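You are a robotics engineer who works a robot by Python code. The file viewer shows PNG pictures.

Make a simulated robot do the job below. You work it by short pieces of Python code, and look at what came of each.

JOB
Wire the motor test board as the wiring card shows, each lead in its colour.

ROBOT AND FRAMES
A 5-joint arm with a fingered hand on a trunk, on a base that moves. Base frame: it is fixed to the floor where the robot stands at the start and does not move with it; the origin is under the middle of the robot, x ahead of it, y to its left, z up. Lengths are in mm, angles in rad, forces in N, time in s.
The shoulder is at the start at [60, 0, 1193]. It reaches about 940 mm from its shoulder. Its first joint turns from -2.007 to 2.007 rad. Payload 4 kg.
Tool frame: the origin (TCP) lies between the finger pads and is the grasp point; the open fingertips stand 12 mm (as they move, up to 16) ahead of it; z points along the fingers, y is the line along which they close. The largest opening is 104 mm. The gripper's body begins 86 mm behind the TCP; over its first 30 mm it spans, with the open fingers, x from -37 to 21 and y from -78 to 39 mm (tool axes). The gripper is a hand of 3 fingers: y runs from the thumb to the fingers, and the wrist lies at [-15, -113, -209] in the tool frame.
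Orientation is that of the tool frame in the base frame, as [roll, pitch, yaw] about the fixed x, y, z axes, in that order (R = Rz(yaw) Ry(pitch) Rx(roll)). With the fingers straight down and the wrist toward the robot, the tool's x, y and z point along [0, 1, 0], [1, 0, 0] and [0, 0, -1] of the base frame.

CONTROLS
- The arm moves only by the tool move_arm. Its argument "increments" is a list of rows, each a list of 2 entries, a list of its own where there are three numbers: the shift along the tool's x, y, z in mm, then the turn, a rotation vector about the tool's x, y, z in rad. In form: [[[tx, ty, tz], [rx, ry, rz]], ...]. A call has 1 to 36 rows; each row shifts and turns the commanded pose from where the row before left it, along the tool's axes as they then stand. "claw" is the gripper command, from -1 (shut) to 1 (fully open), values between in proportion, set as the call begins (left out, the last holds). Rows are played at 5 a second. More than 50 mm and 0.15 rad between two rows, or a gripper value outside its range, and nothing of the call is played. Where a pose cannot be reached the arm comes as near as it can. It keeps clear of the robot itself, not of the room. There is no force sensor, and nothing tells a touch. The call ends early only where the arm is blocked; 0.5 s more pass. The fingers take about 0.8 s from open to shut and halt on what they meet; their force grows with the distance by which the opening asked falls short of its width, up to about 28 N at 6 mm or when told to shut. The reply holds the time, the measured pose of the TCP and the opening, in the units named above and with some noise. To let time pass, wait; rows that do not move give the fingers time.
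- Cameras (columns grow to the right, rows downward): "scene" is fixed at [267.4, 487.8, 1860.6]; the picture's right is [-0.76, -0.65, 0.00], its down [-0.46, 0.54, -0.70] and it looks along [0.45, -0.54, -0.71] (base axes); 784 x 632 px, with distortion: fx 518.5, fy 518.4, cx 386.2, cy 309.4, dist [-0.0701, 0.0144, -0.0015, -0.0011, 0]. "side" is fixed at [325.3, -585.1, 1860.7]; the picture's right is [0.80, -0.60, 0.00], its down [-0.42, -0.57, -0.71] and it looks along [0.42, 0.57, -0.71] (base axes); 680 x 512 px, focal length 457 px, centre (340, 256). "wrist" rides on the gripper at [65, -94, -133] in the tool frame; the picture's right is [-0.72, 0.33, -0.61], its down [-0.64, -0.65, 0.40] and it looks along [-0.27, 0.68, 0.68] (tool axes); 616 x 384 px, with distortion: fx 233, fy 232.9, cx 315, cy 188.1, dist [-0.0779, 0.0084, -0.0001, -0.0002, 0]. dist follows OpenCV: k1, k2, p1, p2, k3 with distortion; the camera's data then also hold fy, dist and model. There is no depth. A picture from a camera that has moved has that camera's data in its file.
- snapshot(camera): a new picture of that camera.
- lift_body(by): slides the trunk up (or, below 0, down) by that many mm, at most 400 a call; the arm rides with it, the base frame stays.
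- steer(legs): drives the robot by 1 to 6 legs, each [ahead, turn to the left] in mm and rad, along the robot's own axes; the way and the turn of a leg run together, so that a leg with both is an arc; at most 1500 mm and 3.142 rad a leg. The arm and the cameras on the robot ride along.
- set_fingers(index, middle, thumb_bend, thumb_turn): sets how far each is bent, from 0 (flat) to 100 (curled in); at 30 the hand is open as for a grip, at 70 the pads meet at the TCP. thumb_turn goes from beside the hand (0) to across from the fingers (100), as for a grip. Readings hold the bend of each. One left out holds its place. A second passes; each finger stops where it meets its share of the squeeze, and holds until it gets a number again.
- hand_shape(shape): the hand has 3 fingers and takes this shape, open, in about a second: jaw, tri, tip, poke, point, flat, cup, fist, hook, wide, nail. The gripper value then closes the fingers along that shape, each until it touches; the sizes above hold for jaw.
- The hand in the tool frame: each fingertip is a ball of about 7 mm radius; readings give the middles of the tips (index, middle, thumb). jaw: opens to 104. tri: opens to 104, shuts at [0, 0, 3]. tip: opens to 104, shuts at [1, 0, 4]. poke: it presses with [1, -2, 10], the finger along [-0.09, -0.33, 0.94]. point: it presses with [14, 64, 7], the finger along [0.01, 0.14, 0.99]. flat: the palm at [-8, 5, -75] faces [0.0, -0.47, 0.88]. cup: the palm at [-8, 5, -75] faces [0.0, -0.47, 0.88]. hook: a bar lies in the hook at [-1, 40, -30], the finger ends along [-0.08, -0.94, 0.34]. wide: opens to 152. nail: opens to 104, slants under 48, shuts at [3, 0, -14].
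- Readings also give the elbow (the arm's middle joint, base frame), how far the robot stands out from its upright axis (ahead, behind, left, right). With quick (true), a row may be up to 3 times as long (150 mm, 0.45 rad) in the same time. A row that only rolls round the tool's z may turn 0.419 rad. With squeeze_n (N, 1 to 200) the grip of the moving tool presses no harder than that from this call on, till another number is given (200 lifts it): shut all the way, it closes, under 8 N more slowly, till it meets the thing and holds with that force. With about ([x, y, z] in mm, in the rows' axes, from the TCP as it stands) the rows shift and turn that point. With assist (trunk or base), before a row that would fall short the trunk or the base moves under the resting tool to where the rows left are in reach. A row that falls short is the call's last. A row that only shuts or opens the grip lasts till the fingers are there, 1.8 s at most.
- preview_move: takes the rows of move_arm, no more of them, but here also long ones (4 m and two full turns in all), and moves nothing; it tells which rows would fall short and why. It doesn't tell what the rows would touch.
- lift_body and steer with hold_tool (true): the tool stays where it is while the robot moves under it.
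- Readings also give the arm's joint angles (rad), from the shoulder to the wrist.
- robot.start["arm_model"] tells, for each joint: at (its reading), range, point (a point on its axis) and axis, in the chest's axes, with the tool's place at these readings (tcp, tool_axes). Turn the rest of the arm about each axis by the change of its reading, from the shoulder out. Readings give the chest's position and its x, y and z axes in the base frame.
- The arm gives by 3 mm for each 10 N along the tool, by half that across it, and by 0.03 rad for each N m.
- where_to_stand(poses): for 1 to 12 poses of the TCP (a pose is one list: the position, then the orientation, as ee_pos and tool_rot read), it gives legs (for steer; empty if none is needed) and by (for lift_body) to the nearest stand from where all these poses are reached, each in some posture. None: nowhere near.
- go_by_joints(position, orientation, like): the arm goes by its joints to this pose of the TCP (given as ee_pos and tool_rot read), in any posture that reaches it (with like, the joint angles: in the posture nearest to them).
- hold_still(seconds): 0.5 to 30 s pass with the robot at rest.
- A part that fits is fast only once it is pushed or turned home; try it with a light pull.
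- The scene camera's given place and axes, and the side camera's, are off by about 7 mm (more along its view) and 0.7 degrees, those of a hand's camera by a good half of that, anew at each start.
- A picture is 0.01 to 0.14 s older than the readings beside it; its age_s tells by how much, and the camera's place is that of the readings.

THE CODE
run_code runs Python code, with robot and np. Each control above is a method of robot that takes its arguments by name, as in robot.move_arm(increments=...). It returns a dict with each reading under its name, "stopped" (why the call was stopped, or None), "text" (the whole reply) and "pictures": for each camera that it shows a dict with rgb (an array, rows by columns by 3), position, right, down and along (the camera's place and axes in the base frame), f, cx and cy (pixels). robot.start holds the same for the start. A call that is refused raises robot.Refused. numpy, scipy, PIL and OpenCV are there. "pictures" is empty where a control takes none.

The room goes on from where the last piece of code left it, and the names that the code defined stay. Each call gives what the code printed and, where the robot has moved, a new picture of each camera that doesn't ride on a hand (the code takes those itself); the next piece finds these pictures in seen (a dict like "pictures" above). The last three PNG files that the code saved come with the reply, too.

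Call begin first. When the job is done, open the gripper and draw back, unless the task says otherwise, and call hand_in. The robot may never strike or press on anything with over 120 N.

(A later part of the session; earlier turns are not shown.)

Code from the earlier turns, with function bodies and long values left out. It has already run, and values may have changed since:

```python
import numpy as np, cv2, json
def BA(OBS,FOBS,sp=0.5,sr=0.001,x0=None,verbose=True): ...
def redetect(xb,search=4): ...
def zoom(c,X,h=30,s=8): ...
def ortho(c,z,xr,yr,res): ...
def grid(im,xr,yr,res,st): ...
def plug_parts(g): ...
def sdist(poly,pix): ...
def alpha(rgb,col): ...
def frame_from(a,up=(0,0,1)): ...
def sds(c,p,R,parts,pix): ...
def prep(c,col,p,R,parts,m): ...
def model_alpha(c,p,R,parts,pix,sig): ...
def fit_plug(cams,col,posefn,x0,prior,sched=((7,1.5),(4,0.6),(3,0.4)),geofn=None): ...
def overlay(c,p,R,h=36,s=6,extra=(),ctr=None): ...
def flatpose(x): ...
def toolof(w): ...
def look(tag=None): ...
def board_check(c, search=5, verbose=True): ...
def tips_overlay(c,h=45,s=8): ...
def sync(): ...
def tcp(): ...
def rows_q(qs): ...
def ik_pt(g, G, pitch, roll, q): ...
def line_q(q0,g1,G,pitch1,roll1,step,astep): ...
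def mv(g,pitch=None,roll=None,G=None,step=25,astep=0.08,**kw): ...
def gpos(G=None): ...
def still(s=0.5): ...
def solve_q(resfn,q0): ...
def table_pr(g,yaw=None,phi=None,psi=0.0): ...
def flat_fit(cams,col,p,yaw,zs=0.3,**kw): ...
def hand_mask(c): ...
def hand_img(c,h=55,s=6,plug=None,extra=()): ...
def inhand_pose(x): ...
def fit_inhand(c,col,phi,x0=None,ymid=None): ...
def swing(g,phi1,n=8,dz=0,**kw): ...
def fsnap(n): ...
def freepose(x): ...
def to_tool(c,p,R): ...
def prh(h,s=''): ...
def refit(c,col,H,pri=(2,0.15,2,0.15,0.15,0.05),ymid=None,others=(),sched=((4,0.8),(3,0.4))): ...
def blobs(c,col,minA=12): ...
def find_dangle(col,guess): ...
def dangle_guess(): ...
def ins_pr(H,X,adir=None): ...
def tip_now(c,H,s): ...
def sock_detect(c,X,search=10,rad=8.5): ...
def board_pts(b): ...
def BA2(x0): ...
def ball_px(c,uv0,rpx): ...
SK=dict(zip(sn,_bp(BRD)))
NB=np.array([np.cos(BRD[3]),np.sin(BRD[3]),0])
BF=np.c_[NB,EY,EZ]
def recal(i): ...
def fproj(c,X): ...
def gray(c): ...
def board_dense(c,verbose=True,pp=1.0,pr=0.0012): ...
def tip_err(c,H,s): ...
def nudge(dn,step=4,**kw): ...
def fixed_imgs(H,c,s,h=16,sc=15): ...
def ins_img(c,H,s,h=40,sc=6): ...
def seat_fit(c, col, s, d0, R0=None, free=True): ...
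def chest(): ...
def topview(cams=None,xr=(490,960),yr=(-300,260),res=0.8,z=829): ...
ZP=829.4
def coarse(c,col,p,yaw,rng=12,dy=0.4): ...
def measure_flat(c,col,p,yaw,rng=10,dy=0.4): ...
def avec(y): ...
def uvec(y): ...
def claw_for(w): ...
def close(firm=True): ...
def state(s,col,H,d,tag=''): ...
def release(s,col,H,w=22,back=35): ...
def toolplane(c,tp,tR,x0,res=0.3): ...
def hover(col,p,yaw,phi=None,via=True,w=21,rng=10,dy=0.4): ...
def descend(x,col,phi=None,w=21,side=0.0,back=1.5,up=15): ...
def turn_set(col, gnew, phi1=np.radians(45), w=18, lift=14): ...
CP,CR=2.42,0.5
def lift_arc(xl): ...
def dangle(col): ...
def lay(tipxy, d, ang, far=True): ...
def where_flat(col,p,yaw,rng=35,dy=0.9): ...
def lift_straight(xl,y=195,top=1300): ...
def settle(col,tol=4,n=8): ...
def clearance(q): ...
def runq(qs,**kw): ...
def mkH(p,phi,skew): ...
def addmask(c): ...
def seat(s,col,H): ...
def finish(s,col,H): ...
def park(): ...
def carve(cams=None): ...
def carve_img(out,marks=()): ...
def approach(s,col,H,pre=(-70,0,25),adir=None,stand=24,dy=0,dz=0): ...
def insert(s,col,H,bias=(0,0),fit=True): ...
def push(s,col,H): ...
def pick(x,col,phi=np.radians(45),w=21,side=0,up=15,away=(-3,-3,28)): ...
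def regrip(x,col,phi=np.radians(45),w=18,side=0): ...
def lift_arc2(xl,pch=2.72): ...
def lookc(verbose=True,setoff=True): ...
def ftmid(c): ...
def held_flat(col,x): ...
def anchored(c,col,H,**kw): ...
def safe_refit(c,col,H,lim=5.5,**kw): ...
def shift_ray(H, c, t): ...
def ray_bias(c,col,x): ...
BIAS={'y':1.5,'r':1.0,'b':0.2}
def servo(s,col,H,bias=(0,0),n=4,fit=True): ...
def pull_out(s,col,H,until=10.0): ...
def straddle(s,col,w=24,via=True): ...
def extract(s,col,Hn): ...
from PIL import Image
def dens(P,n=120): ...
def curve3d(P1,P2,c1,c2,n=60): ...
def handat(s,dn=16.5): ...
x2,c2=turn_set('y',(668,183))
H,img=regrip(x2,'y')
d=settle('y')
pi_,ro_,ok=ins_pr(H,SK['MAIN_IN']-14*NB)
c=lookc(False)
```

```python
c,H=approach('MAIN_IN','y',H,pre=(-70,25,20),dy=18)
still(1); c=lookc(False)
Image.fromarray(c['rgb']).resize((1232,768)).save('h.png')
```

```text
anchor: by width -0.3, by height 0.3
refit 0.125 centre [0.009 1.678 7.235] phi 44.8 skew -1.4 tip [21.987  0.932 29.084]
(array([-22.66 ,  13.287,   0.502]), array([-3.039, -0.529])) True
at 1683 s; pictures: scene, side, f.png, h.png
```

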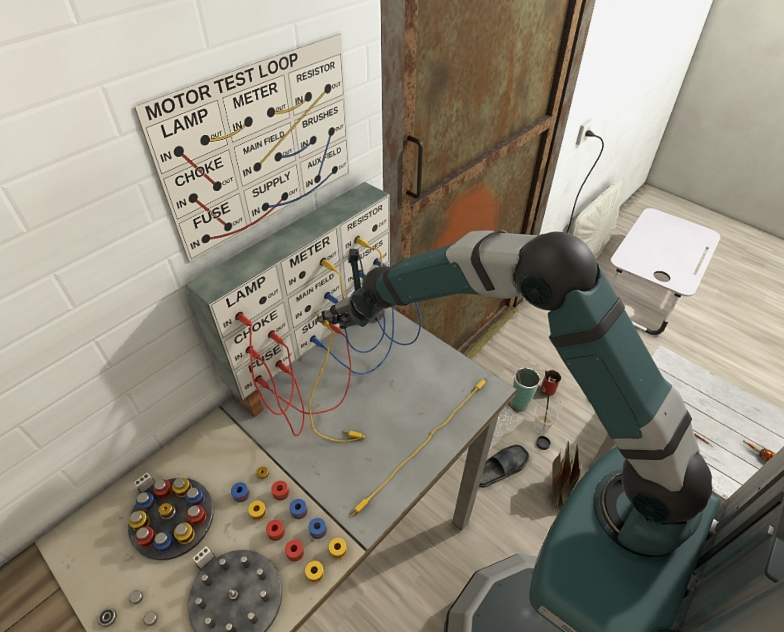

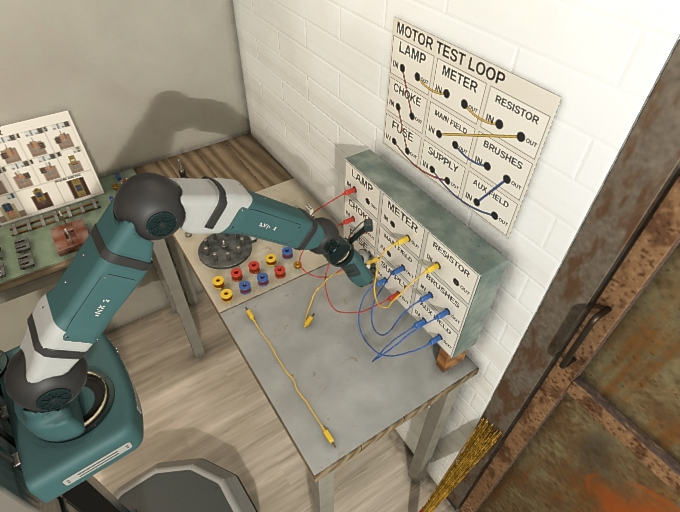

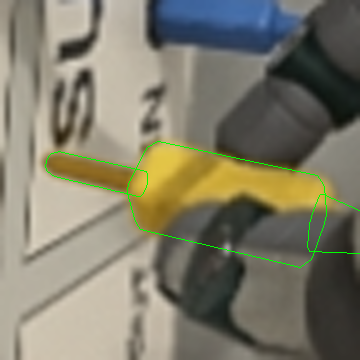

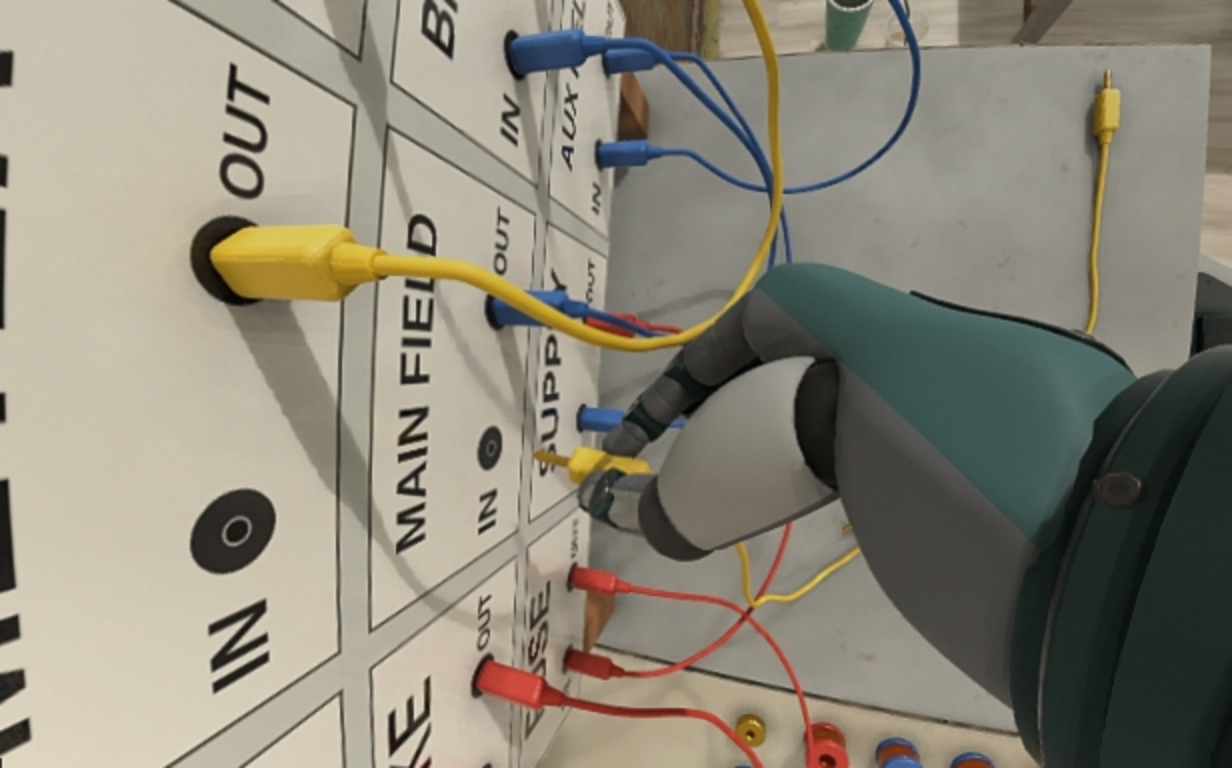

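```python
res,H=insert('MAIN_IN','y',H)
```

```text
close fit 0.114 centre [-0.019  1.684  7.212] phi 45.4 skew -1.1 tip [21.727  1.08  29.298]
  change [-0.   0.1 -0.3] px [0.2 0.1]
servo [-8.7  1.1 -0.6] [-0.2 -0.5] True
servo [-5.2 -0.1 -0.1] [-0.3 -0.5] True
enter hand [ 3.9 -0.5 -0.1] cmd [ 4.  -0.2 -0. ] w 12.6 seat: depth 3.8 side 0.0 yaw 0.8 pitch -0.1 err 0.138
push hand [ 6.6 -0.9 -0.5] cmd [ 8.  -0.2 -0.3] w 8.6 seat: depth 6.0 side -0.3 yaw 0.7 pitch -0.1 err 0.135
push hand [10.4 -1.2 -0.1] cmd [12.5 -0.2 -0.6] w 8.5 seat: depth 9.5 side -0.5 yaw 0.6 pitch -0.2 err 0.133
push hand [13.6 -1.4 -0.5] cmd [17.  -0.2 -0.9] w 8.5 seat: depth 11.8 side -0.6 yaw 1.0 pitch -0.1 err 0.144
push hand [15.9 -1.6 -0.2] cmd [20.6 -0.2 -1.2] w 8.5 seat: depth 14.4 side -0.5 yaw 1.6 pitch 0.0 err 0.125
push hand [18.1 -1.7 -0.2] cmd [22.9 -0.2 -1.4] w 8.5 seat: depth 17.7 side -0.6 yaw 1.7 pitch 0.1 err 0.129
home
at hand [18.1 -1.7 -0.2] cmd [22.9 -0.2 -1.4] w 8.5 seat: depth 17.8 side -0.6 yaw 1.8 pitch 0.1 err 0.132
pull hand [14.2 -0.6 -2.3] cmd [14.6 -0.2 -1.4] w 6.8 seat: depth 17.9 side -0.3 yaw 1.9 pitch 0.1 err 0.150
press hand [17.  -1.5 -1.4] cmd [21.9 -0.2 -1.4] w 5.6 seat: depth 18.2 side -0.3 yaw 0.4 pitch 0.0 err 0.138
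seat: depth 17.8 side -0.2 yaw -0.3 pitch 0.1 err 0.099
seat: depth 18.0 side -0.2 yaw -1.0 pitch 0.5 err 0.151
RESULT MAIN_IN done
at 1707 s; pictures: scene, side, a.png
```

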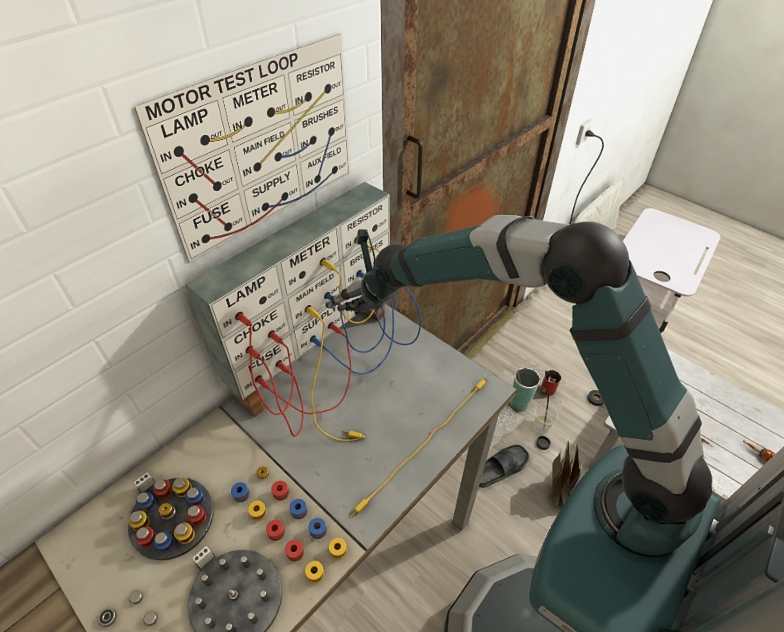

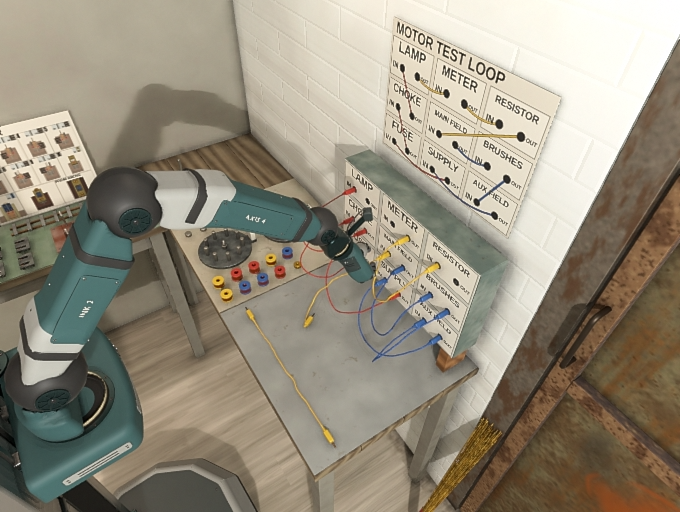

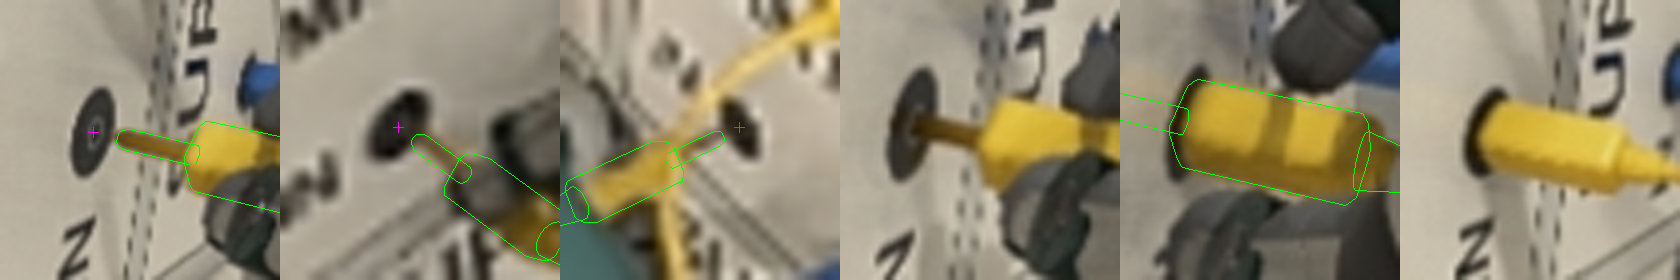

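```python
mv(gpos()+[-70,10,30]); mv((680,50,1000),2.25,0.9); still(1)
c=lookc(False); sc=fsnap('scene'); sd=fsnap('side')
Image.fromarray(topview([sc,sd],xr=(620,900),yr=(-60,220),res=0.35)).save('t.png')
Image.fromarray(c['rgb']).resize((1232,768)).save('h.png')
```

```text
at 1714 s; pictures: scene, side, t.png, h.png
```

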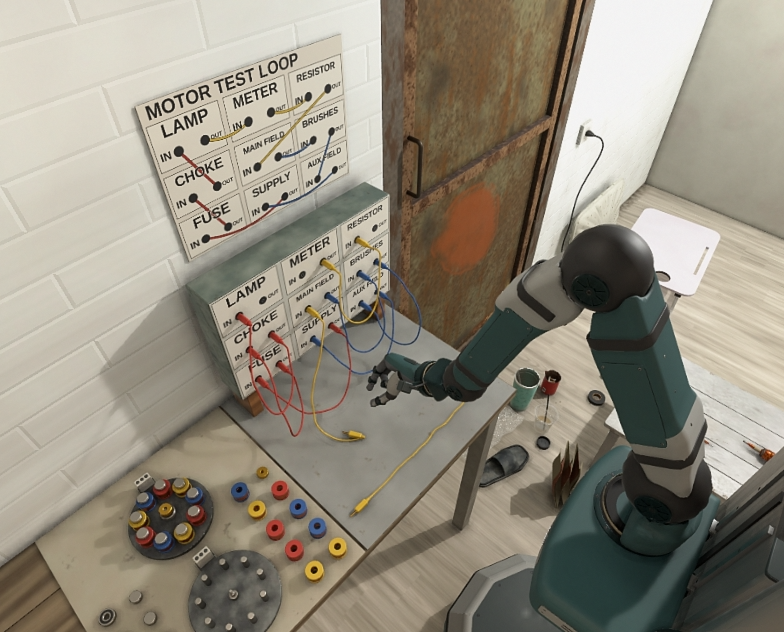

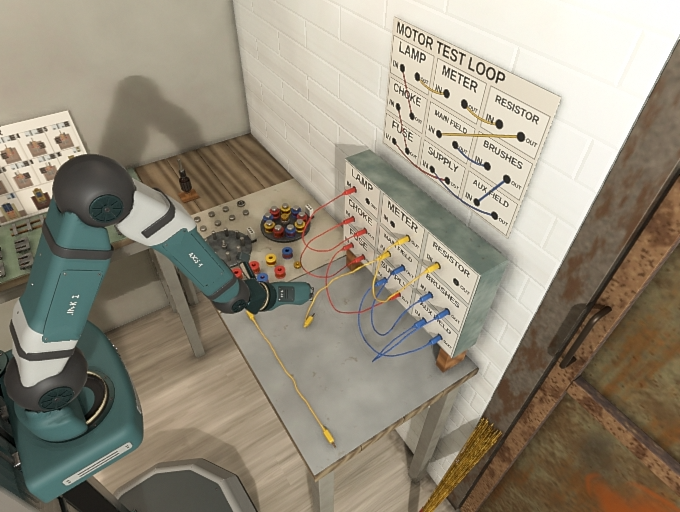

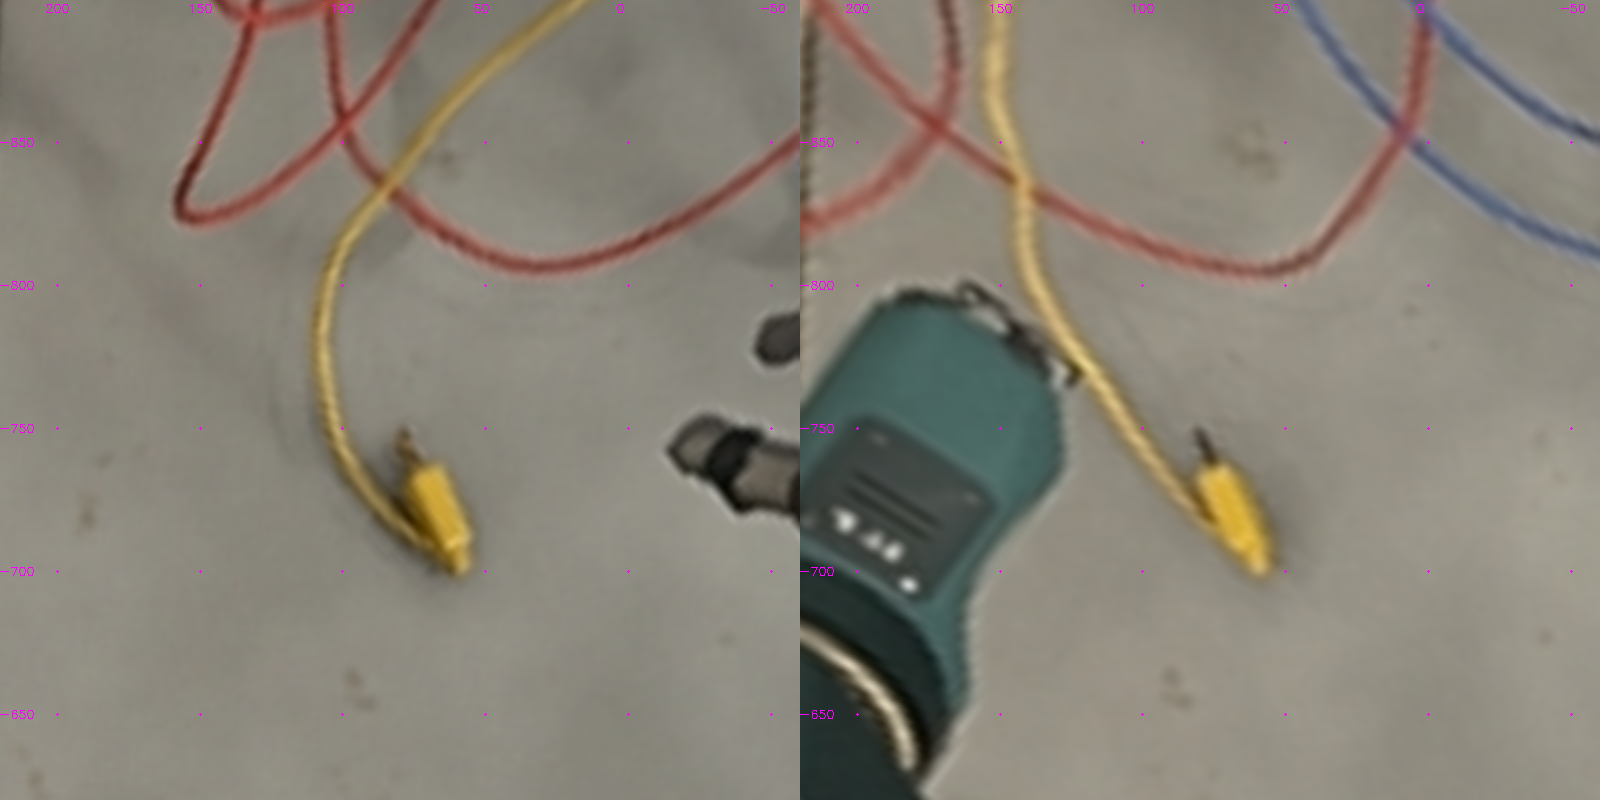

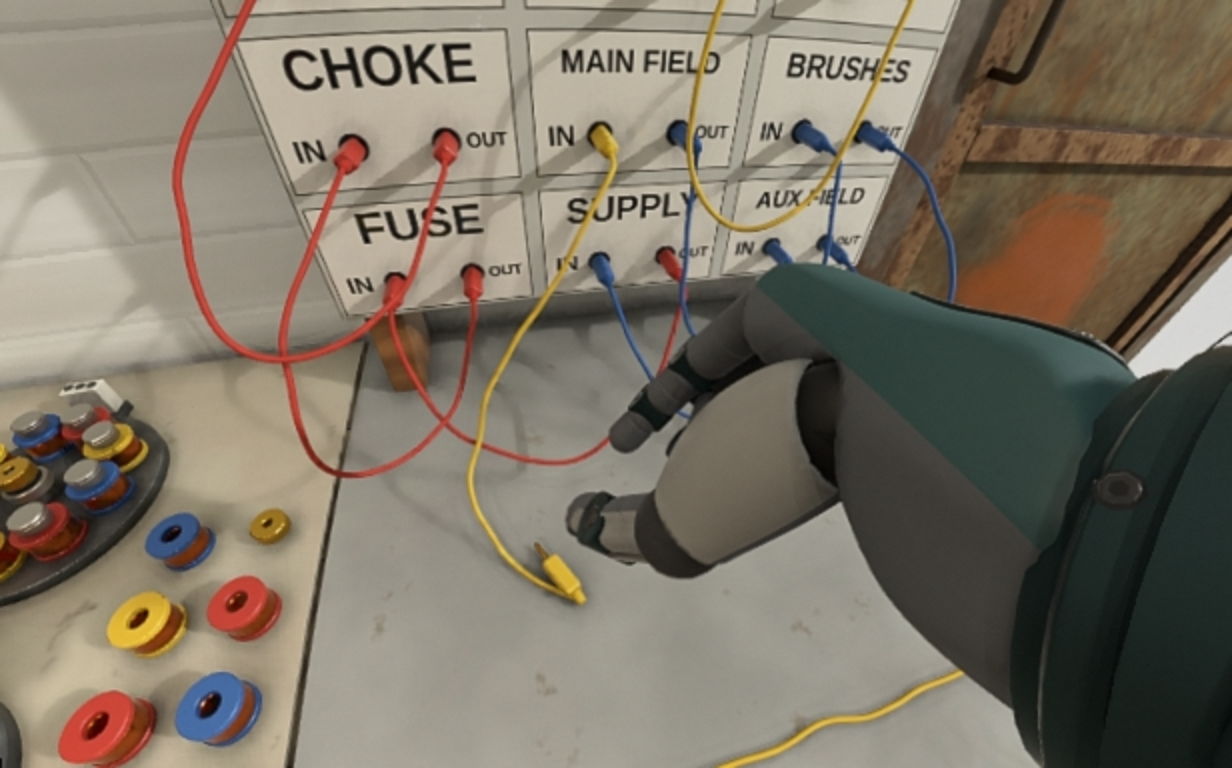

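```python
mv((700,20,1120),step=20)
p,R,q=handat('MAIN_IN')
mv(SK['MAIN_IN']+BF@np.array([-150,10,70.]),q[1:4].sum(),q[4],step=15,claw=claw_for(24))
Hn,img=straddle('MAIN_IN','y'); Image.fromarray(img).save('a.png')
c=lookc(False,setoff=False); Image.fromarray(c['rgb']).resize((1232,768)).save('h.png')
```

```text
straddle (array([16.194, -0.961,  0.27 ]), array([-0.074,  0.13 ])) [[0.3, 19.0, 4.1], [-9.2, -3.0, -47.0], [-0.4, -19.7, 3.4]]
seat: depth 18.2 side -0.0 yaw 0.4 pitch 0.2 err 0.105
roll 0.628016038398134
at 1729 s; pictures: scene, side, a.png, h.png
```

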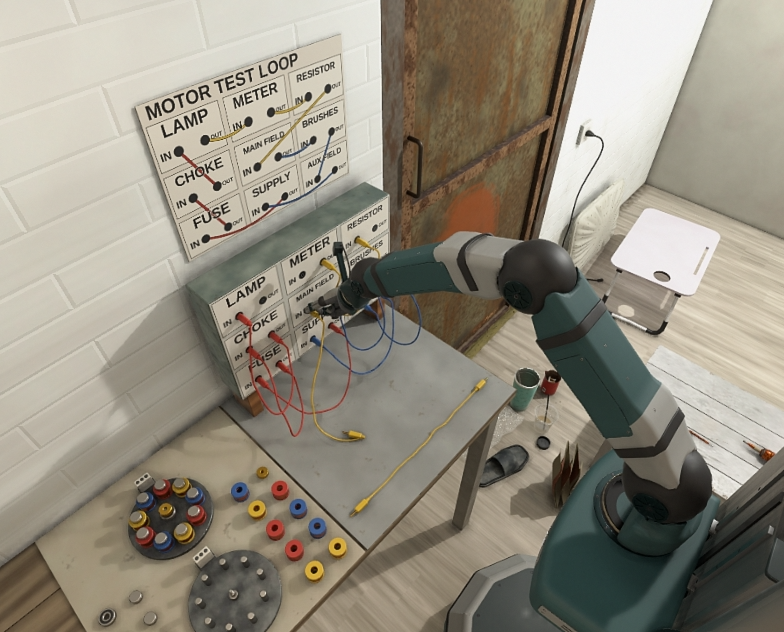

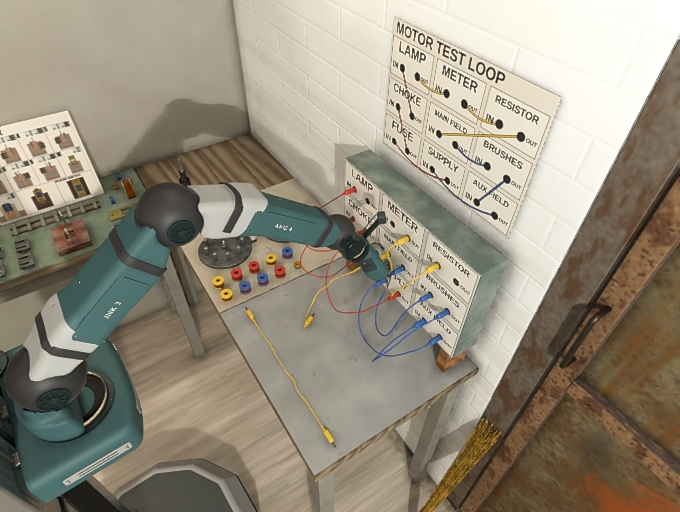

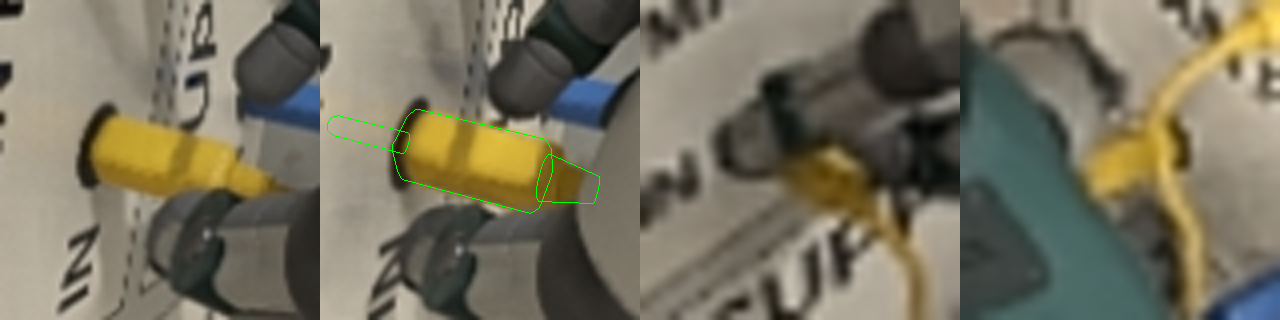

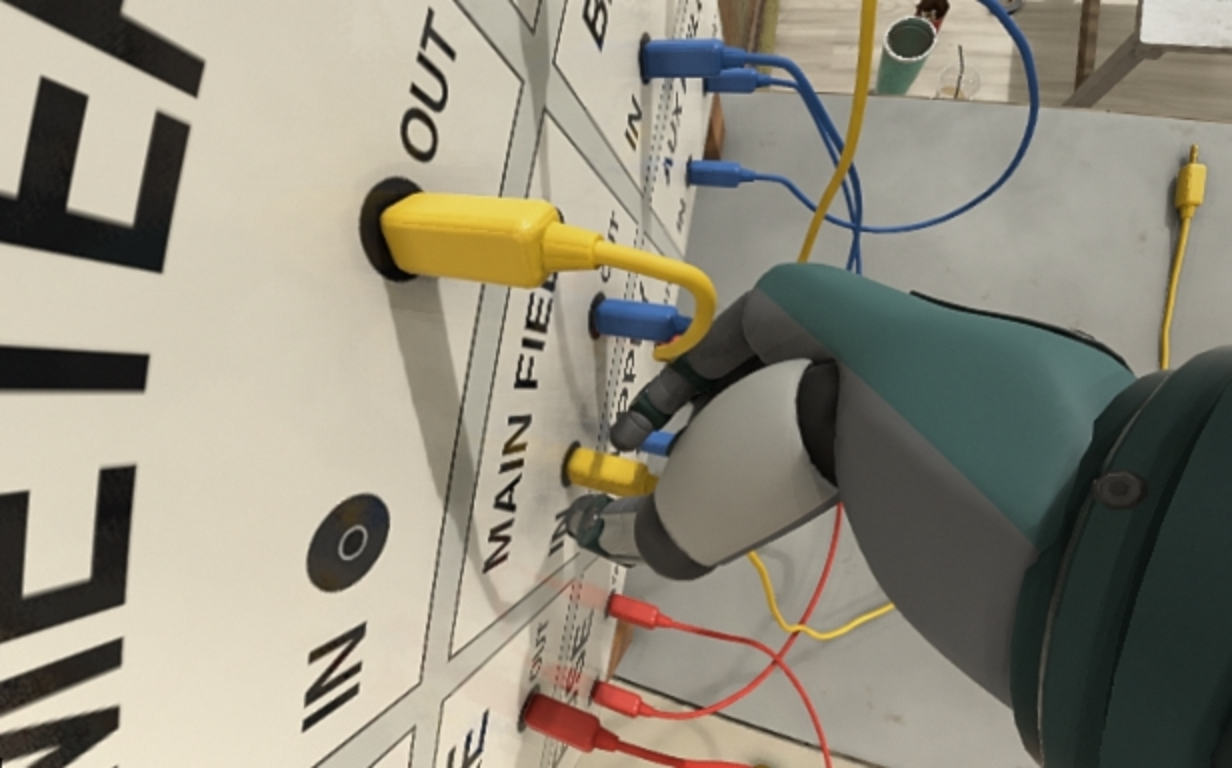

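```python
H,c=extract('MAIN_IN','y',Hn)
Image.fromarray(np.hstack([hand_img(c,h=38,s=10,plug=H['world'])[:760,:760],np.array(Image.fromarray(c['rgb']).resize((1219,760)))])).save('h.png')
```

```text
closed: width 2.7 tips [0.5 9.  4.5] [  1.1 -10.6   2.8]
gripped in the socket centre [ 0.944 -0.234  5.26 ] phi 44.0 skew 0.0 tip [23.244 -0.234 26.795]
at hand [16.4  0.   0.2] cmd [16.5 -0.6  0.5] w 2.7 seat: depth 18.4 side 0.1 yaw 1.3 pitch 0.0 err 0.111
pull hand [16.1  0.1 -0.1] cmd [13.4 -0.6  0.8] w 2.7 seat: depth 18.4 side 0.1 yaw 2.2 pitch -0.0 err 0.113
pull hand [15.3  0.6  0.3] cmd [11.2 -0.6  0.9] w 2.7 seat: depth 18.5 side 0.4 yaw 1.6 pitch 0.0 err 0.110
pull hand [14.3  0.8  0.5] cmd [ 9.  -0.6  1. ] w 2.7 seat: depth 16.9 side 0.4 yaw 1.0 pitch -0.1 err 0.117
pull hand [8.5 0.5 0.6] cmd [ 6.8 -0.6  1.1] w 2.7 seat: depth 9.0 side 0.2 yaw 0.0 pitch -0.2 err 0.127
  lateral at exit [8.499 0.508 0.6  ]
  anchor: by width 0.2, by height 0.4
refit 0.107 centre [ 1.145 -0.225  5.114] phi 47.1 skew 1.9 tip [22.232  0.81  27.813]
  fit puts the tip at [-16.32    1.423  -1.333] socket-based [-16.304   1.095   0.411]
at 1741 s; pictures: scene, side, h.png
```

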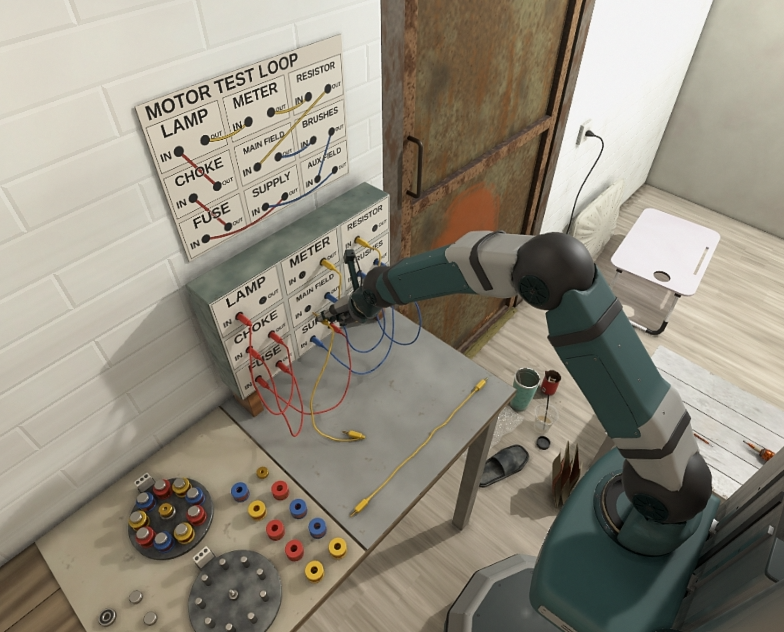

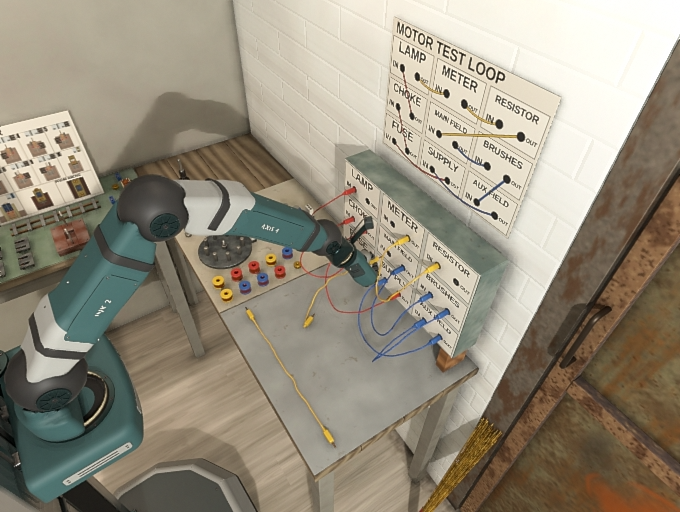

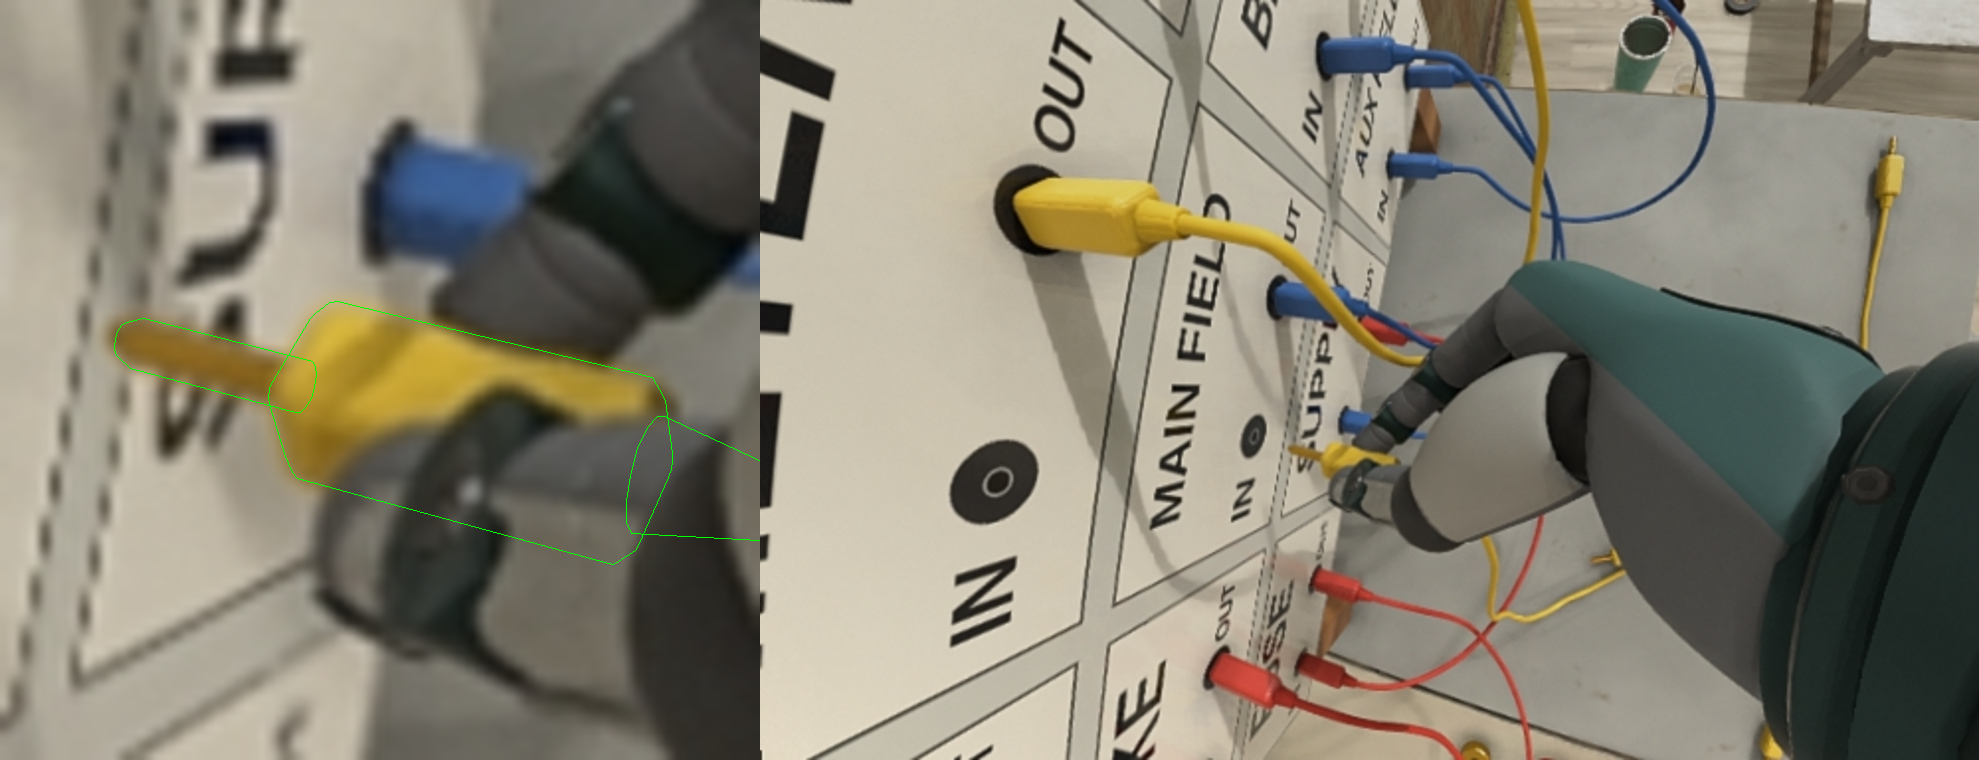

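```python
mv(gpos()+[-70,12,25],step=10); mv((750,50,1150),step=12); mv((715,108,1215),CP,CR,step=10,astep=0.06); mv((712,112,1300),step=8); still(1)
mv((735,198,1300),step=6)
d=settle('y')
```

```text
dangling [730.8 146.  928. ] spread 2.2 waits 1 offset [  -4.2  -52.  -372. ]
at 1771 s; pictures: scene, side
```

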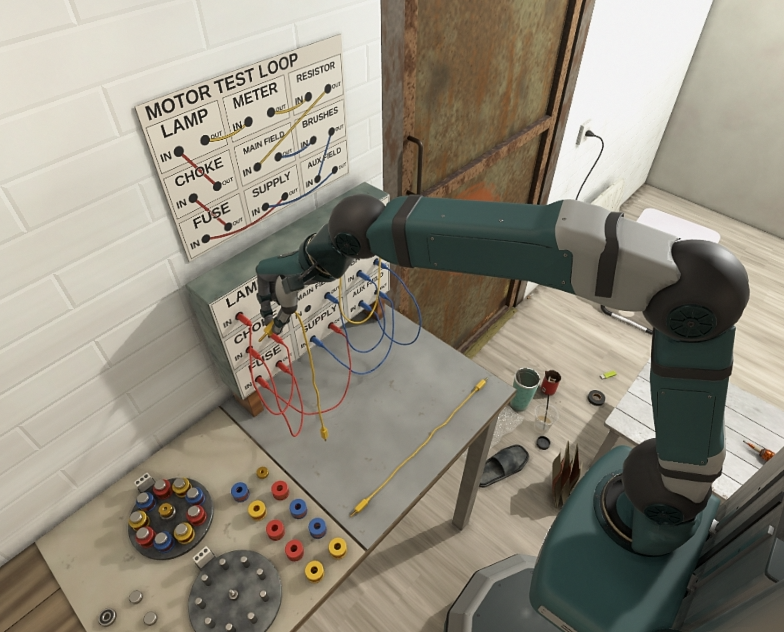

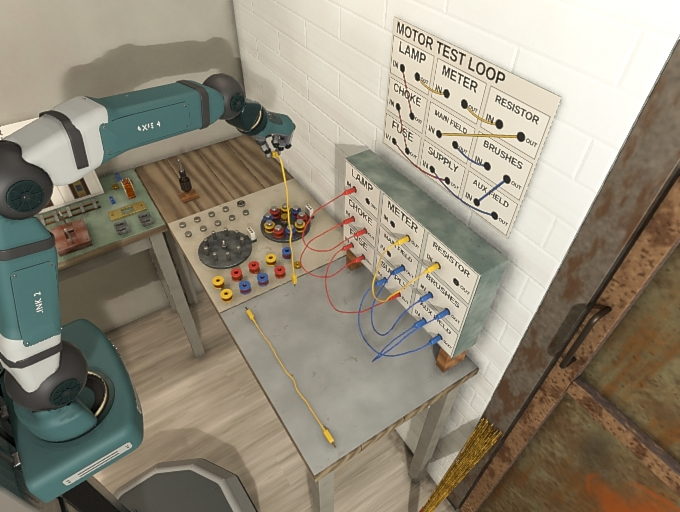

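```python
lay((735,150),d,np.radians(-121))
print(gpos())
xB=where_flat('y',np.array([716,122,ZP]),np.radians(55))
mv((735,-15,1095),step=10); still(0.5); t1=topview(xr=(600,900),yr=(-100,220),res=0.6)
pi_,ro_,ok=ins_pr(H,SK['MAIN_IN']-14*NB)
mv(SK['MAIN_IN']+BF@np.array([-105,0,35.]),pi_,ro_,G=H['tip'],step=10,astep=0.06); still(1)
t2=topview(xr=(600,900),yr=(-100,220),res=0.6)
Image.fromarray(np.vstack([t1,t2])).save('t.png')
c=lookc(False)
Image.fromarray(c['rgb']).resize((1232,768)).save('h.png')
```

```text
[ 661.966   73.382 1105.859]
scene [718. 103.] yaw 72 score 1.15
side [717. 104.] yaw 69 score 0.95
at 1795 s; pictures: scene, side, t.png, h.png
```

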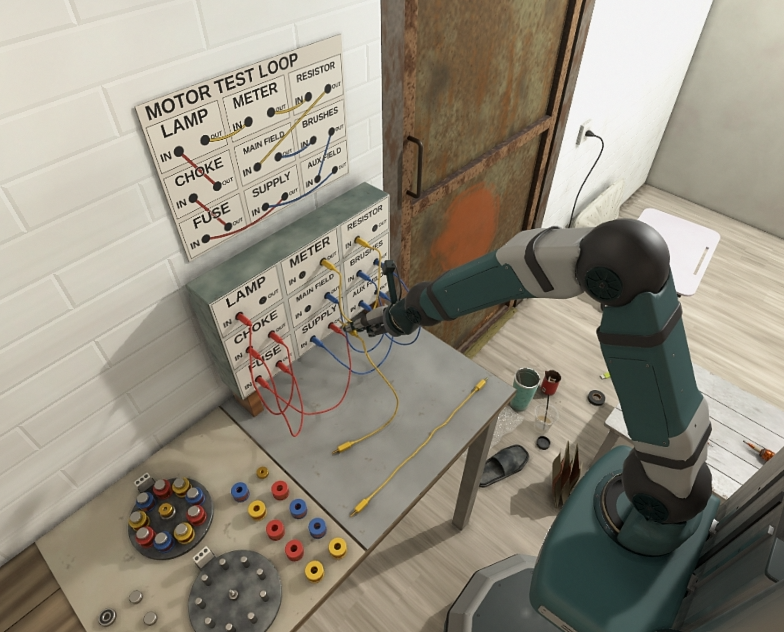

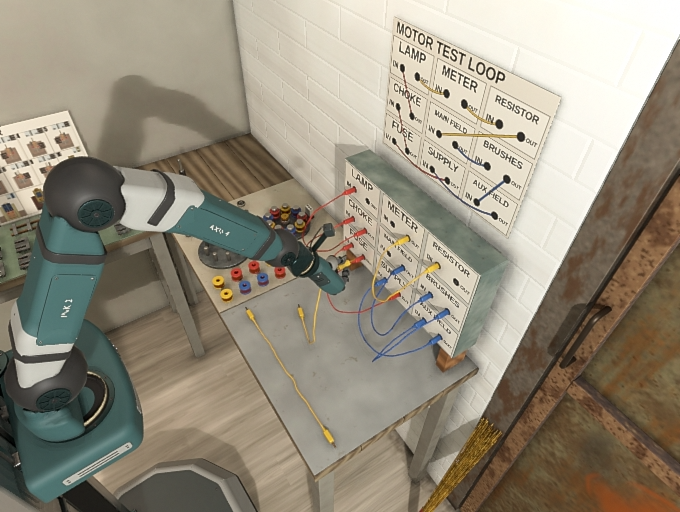

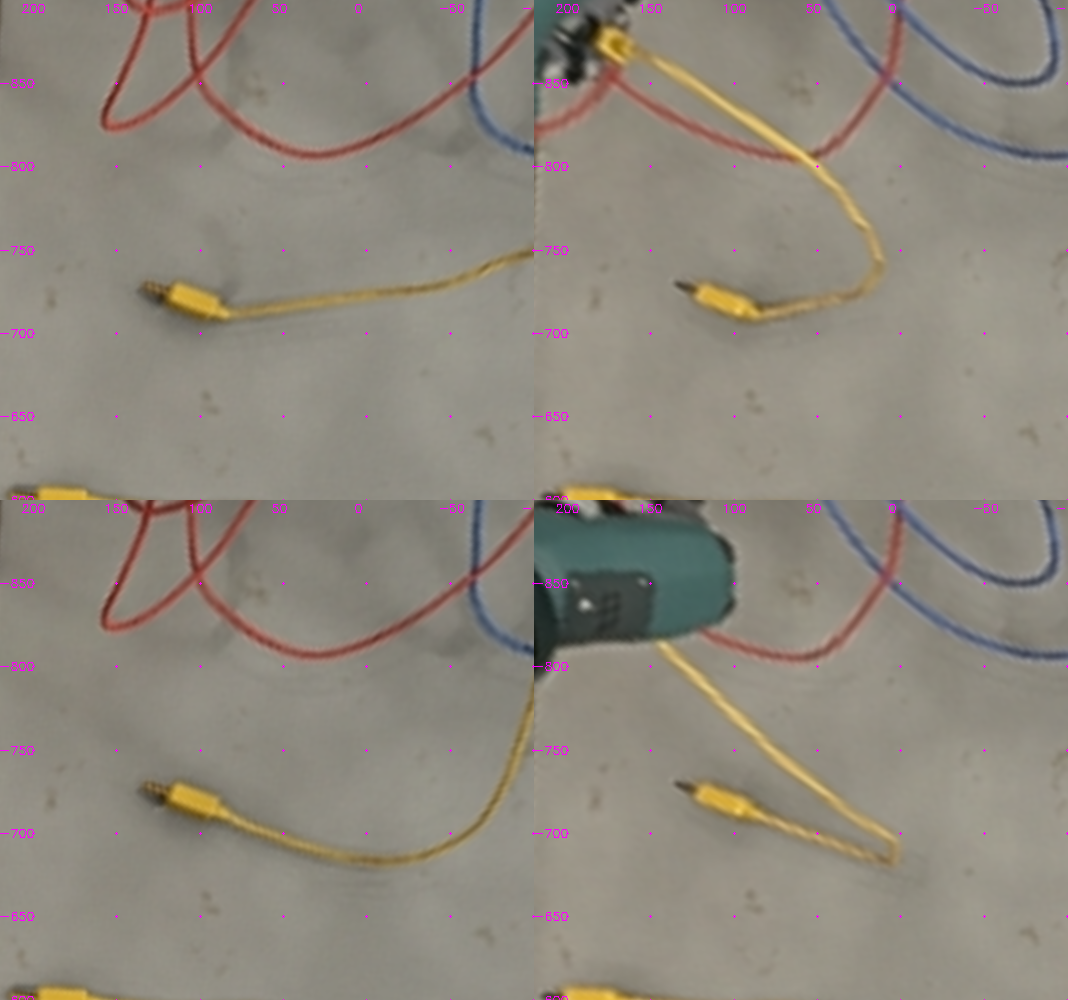

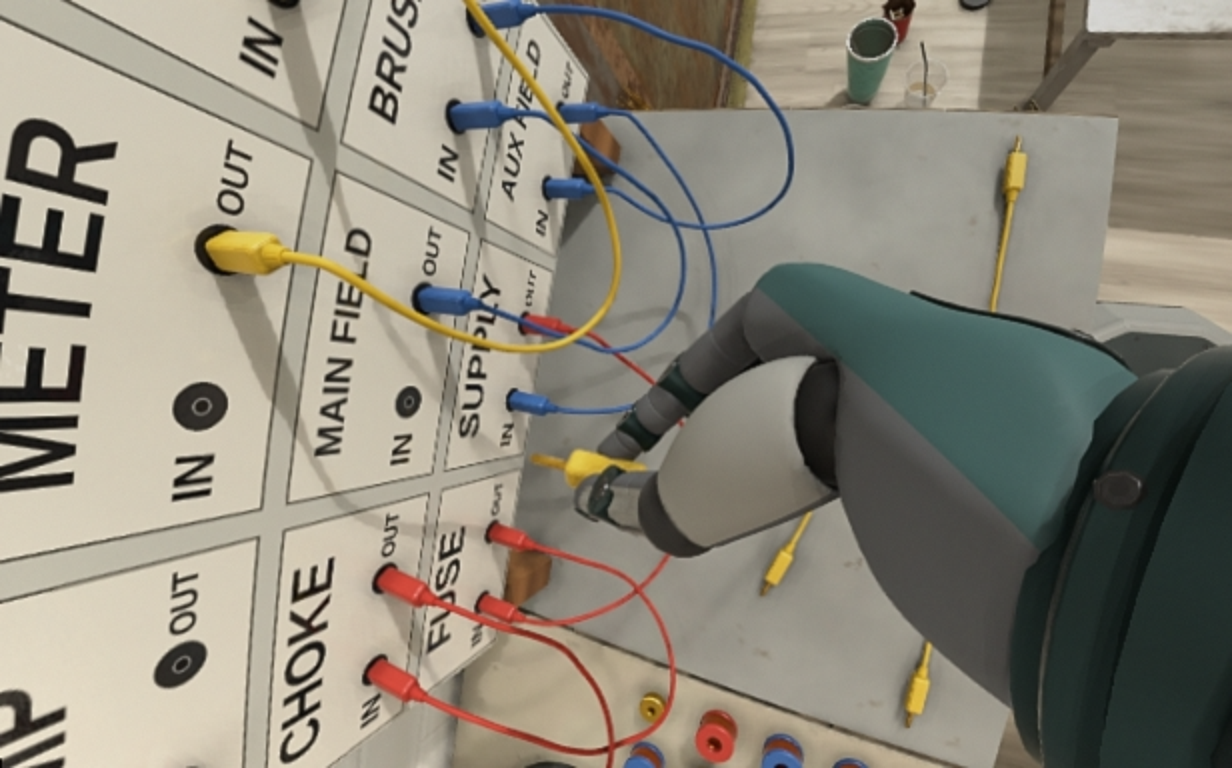

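```python
c,H=approach('MAIN_IN','y',H,pre=(-60,3,10))
Image.fromarray(topview(xr=(600,900),yr=(-100,220),res=0.6)).save('t.png')
```

```text
anchor: by width -0.4, by height -1.4
refit 0.124 centre [ 0.259 -0.709  5.846] phi 45.2 skew -2.3 tip [22.073 -1.965 27.837]
(array([-23.945,   1.836,   2.079]), array([1.793, 4.503])) True
at 1799 s; pictures: scene, side, f.png, t.png
```

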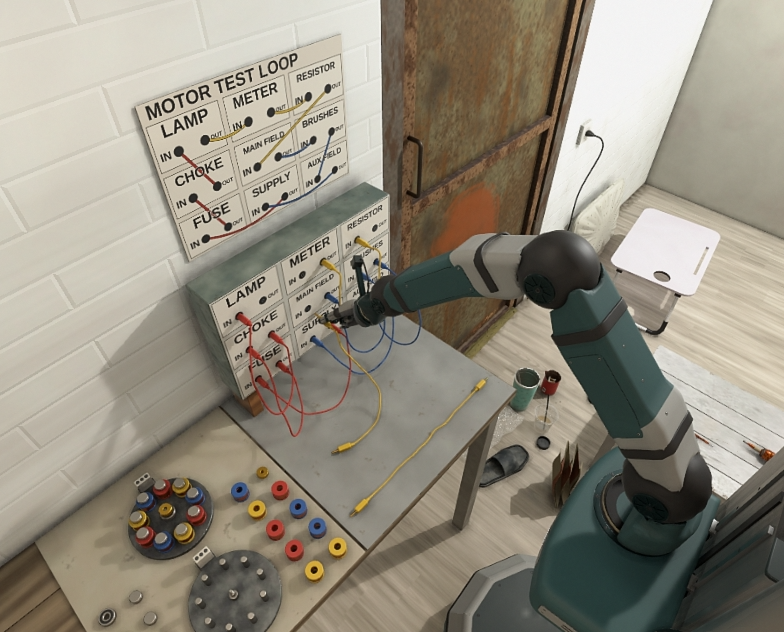

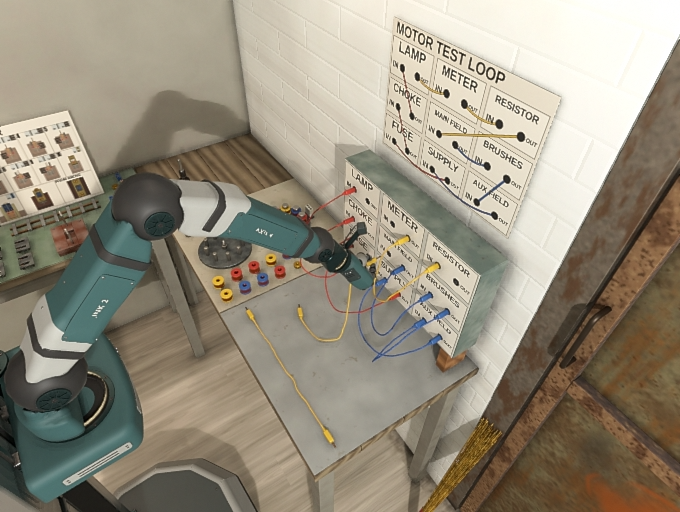

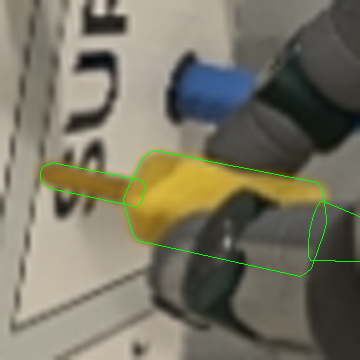

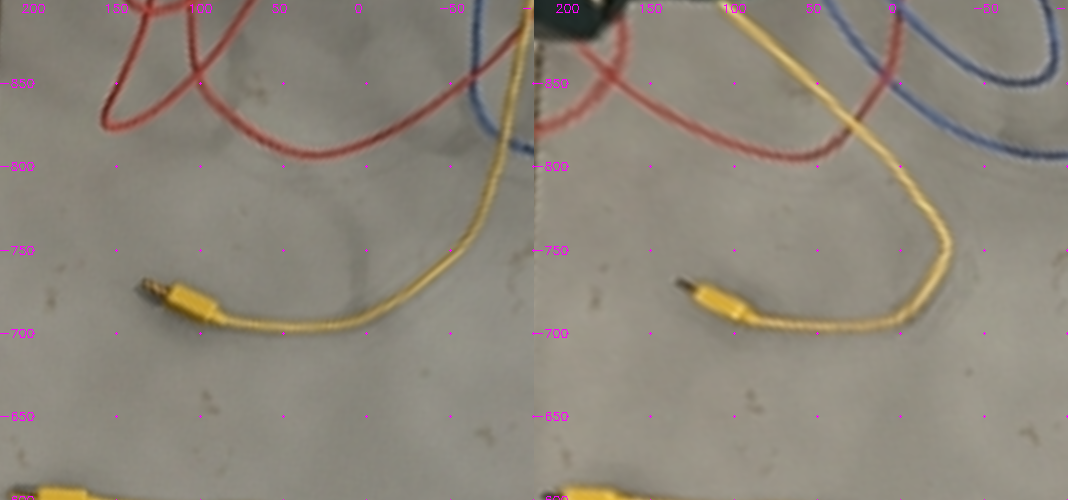

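```python
BIAS['y']=1.0
res,H=insert('MAIN_IN','y',H)
BIAS['y']=1.6
```

```text
close fit 0.127 centre [ 0.491 -0.702  5.917] phi 46.5 skew -1.8 tip [21.808 -1.686 28.402]
  change [ 0.2  0.2 -0.6] px [0.1 0.1]
servo [-8.6 -0.7  0.8] [0.  0.3] True
servo [-4.7  0.8 -0.9] [0.1 0.3] True
servo [-3.5 -0.1  0.4] [0.  0.3] True
enter hand [3.7 0.1 0.1] cmd [ 4.  -0.1  0.5] w 1.3 seat: depth 3.8 side 0.2 yaw 0.7 pitch -0.2 err 0.132
push hand [ 7.3 -0.2  0.3] cmd [ 8.  -0.1  0.2] w 1.3 seat: depth 7.1 side 0.1 yaw 1.1 pitch -0.2 err 0.125
push hand [10.5 -0.5  0.1] cmd [12.5 -0.1 -0.1] w 1.3 seat: depth 10.0 side -0.1 yaw 1.3 pitch -0.2 err 0.136
push hand [12.9 -1.   0.1] cmd [17.  -0.1 -0.4] w 1.3 seat: depth 11.9 side -0.5 yaw 1.4 pitch -0.1 err 0.143
push hand [13.6 -1.3  0.6] cmd [19.9 -0.1 -0.6] w 1.3 seat: depth 12.4 side -0.5 yaw 1.5 pitch -0.1 err 0.143
circle hand [16.7 -1.3  0.4] cmd [19.9 -0.1 -0.6] w 1.3 seat: depth 17.1 side -0.5 yaw 2.6 pitch 0.0 err 0.145
home
at hand [16.7 -1.3  0.4] cmd [19.9 -0.1 -0.6] w 1.3 seat: depth 17.2 side -0.4 yaw 2.6 pitch 0.0 err 0.146
press hand [17.6 -1.1 -0.2] cmd [21.9 -0.1 -0.7] w 1.3 seat: depth 17.9 side -0.6 yaw 2.3 pitch 0.1 err 0.145
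press hand [17.9 -1.3 -0.2] cmd [23.9 -0.1 -0.8] w 1.3 seat: depth 17.9 side -0.7 yaw 2.1 pitch 0.0 err 0.145
pull hand [16.2 -0.9 -0.1] cmd [14.4 -0.1 -0.8] w 1.1 seat: depth 18.0 side -0.2 yaw 4.3 pitch -0.0 err 0.124
press hand [17.6 -1.  -0.3] cmd [22.9 -0.1 -0.8] w 1.1 seat: depth 17.9 side -0.5 yaw 2.1 pitch 0.0 err 0.145
seat: depth 18.1 side -0.2 yaw 1.6 pitch 0.2 err 0.105
seat: depth 17.6 side -0.4 yaw 0.2 pitch 0.5 err 0.144
RESULT MAIN_IN done
at 1829 s; pictures: scene, side, a.png
```

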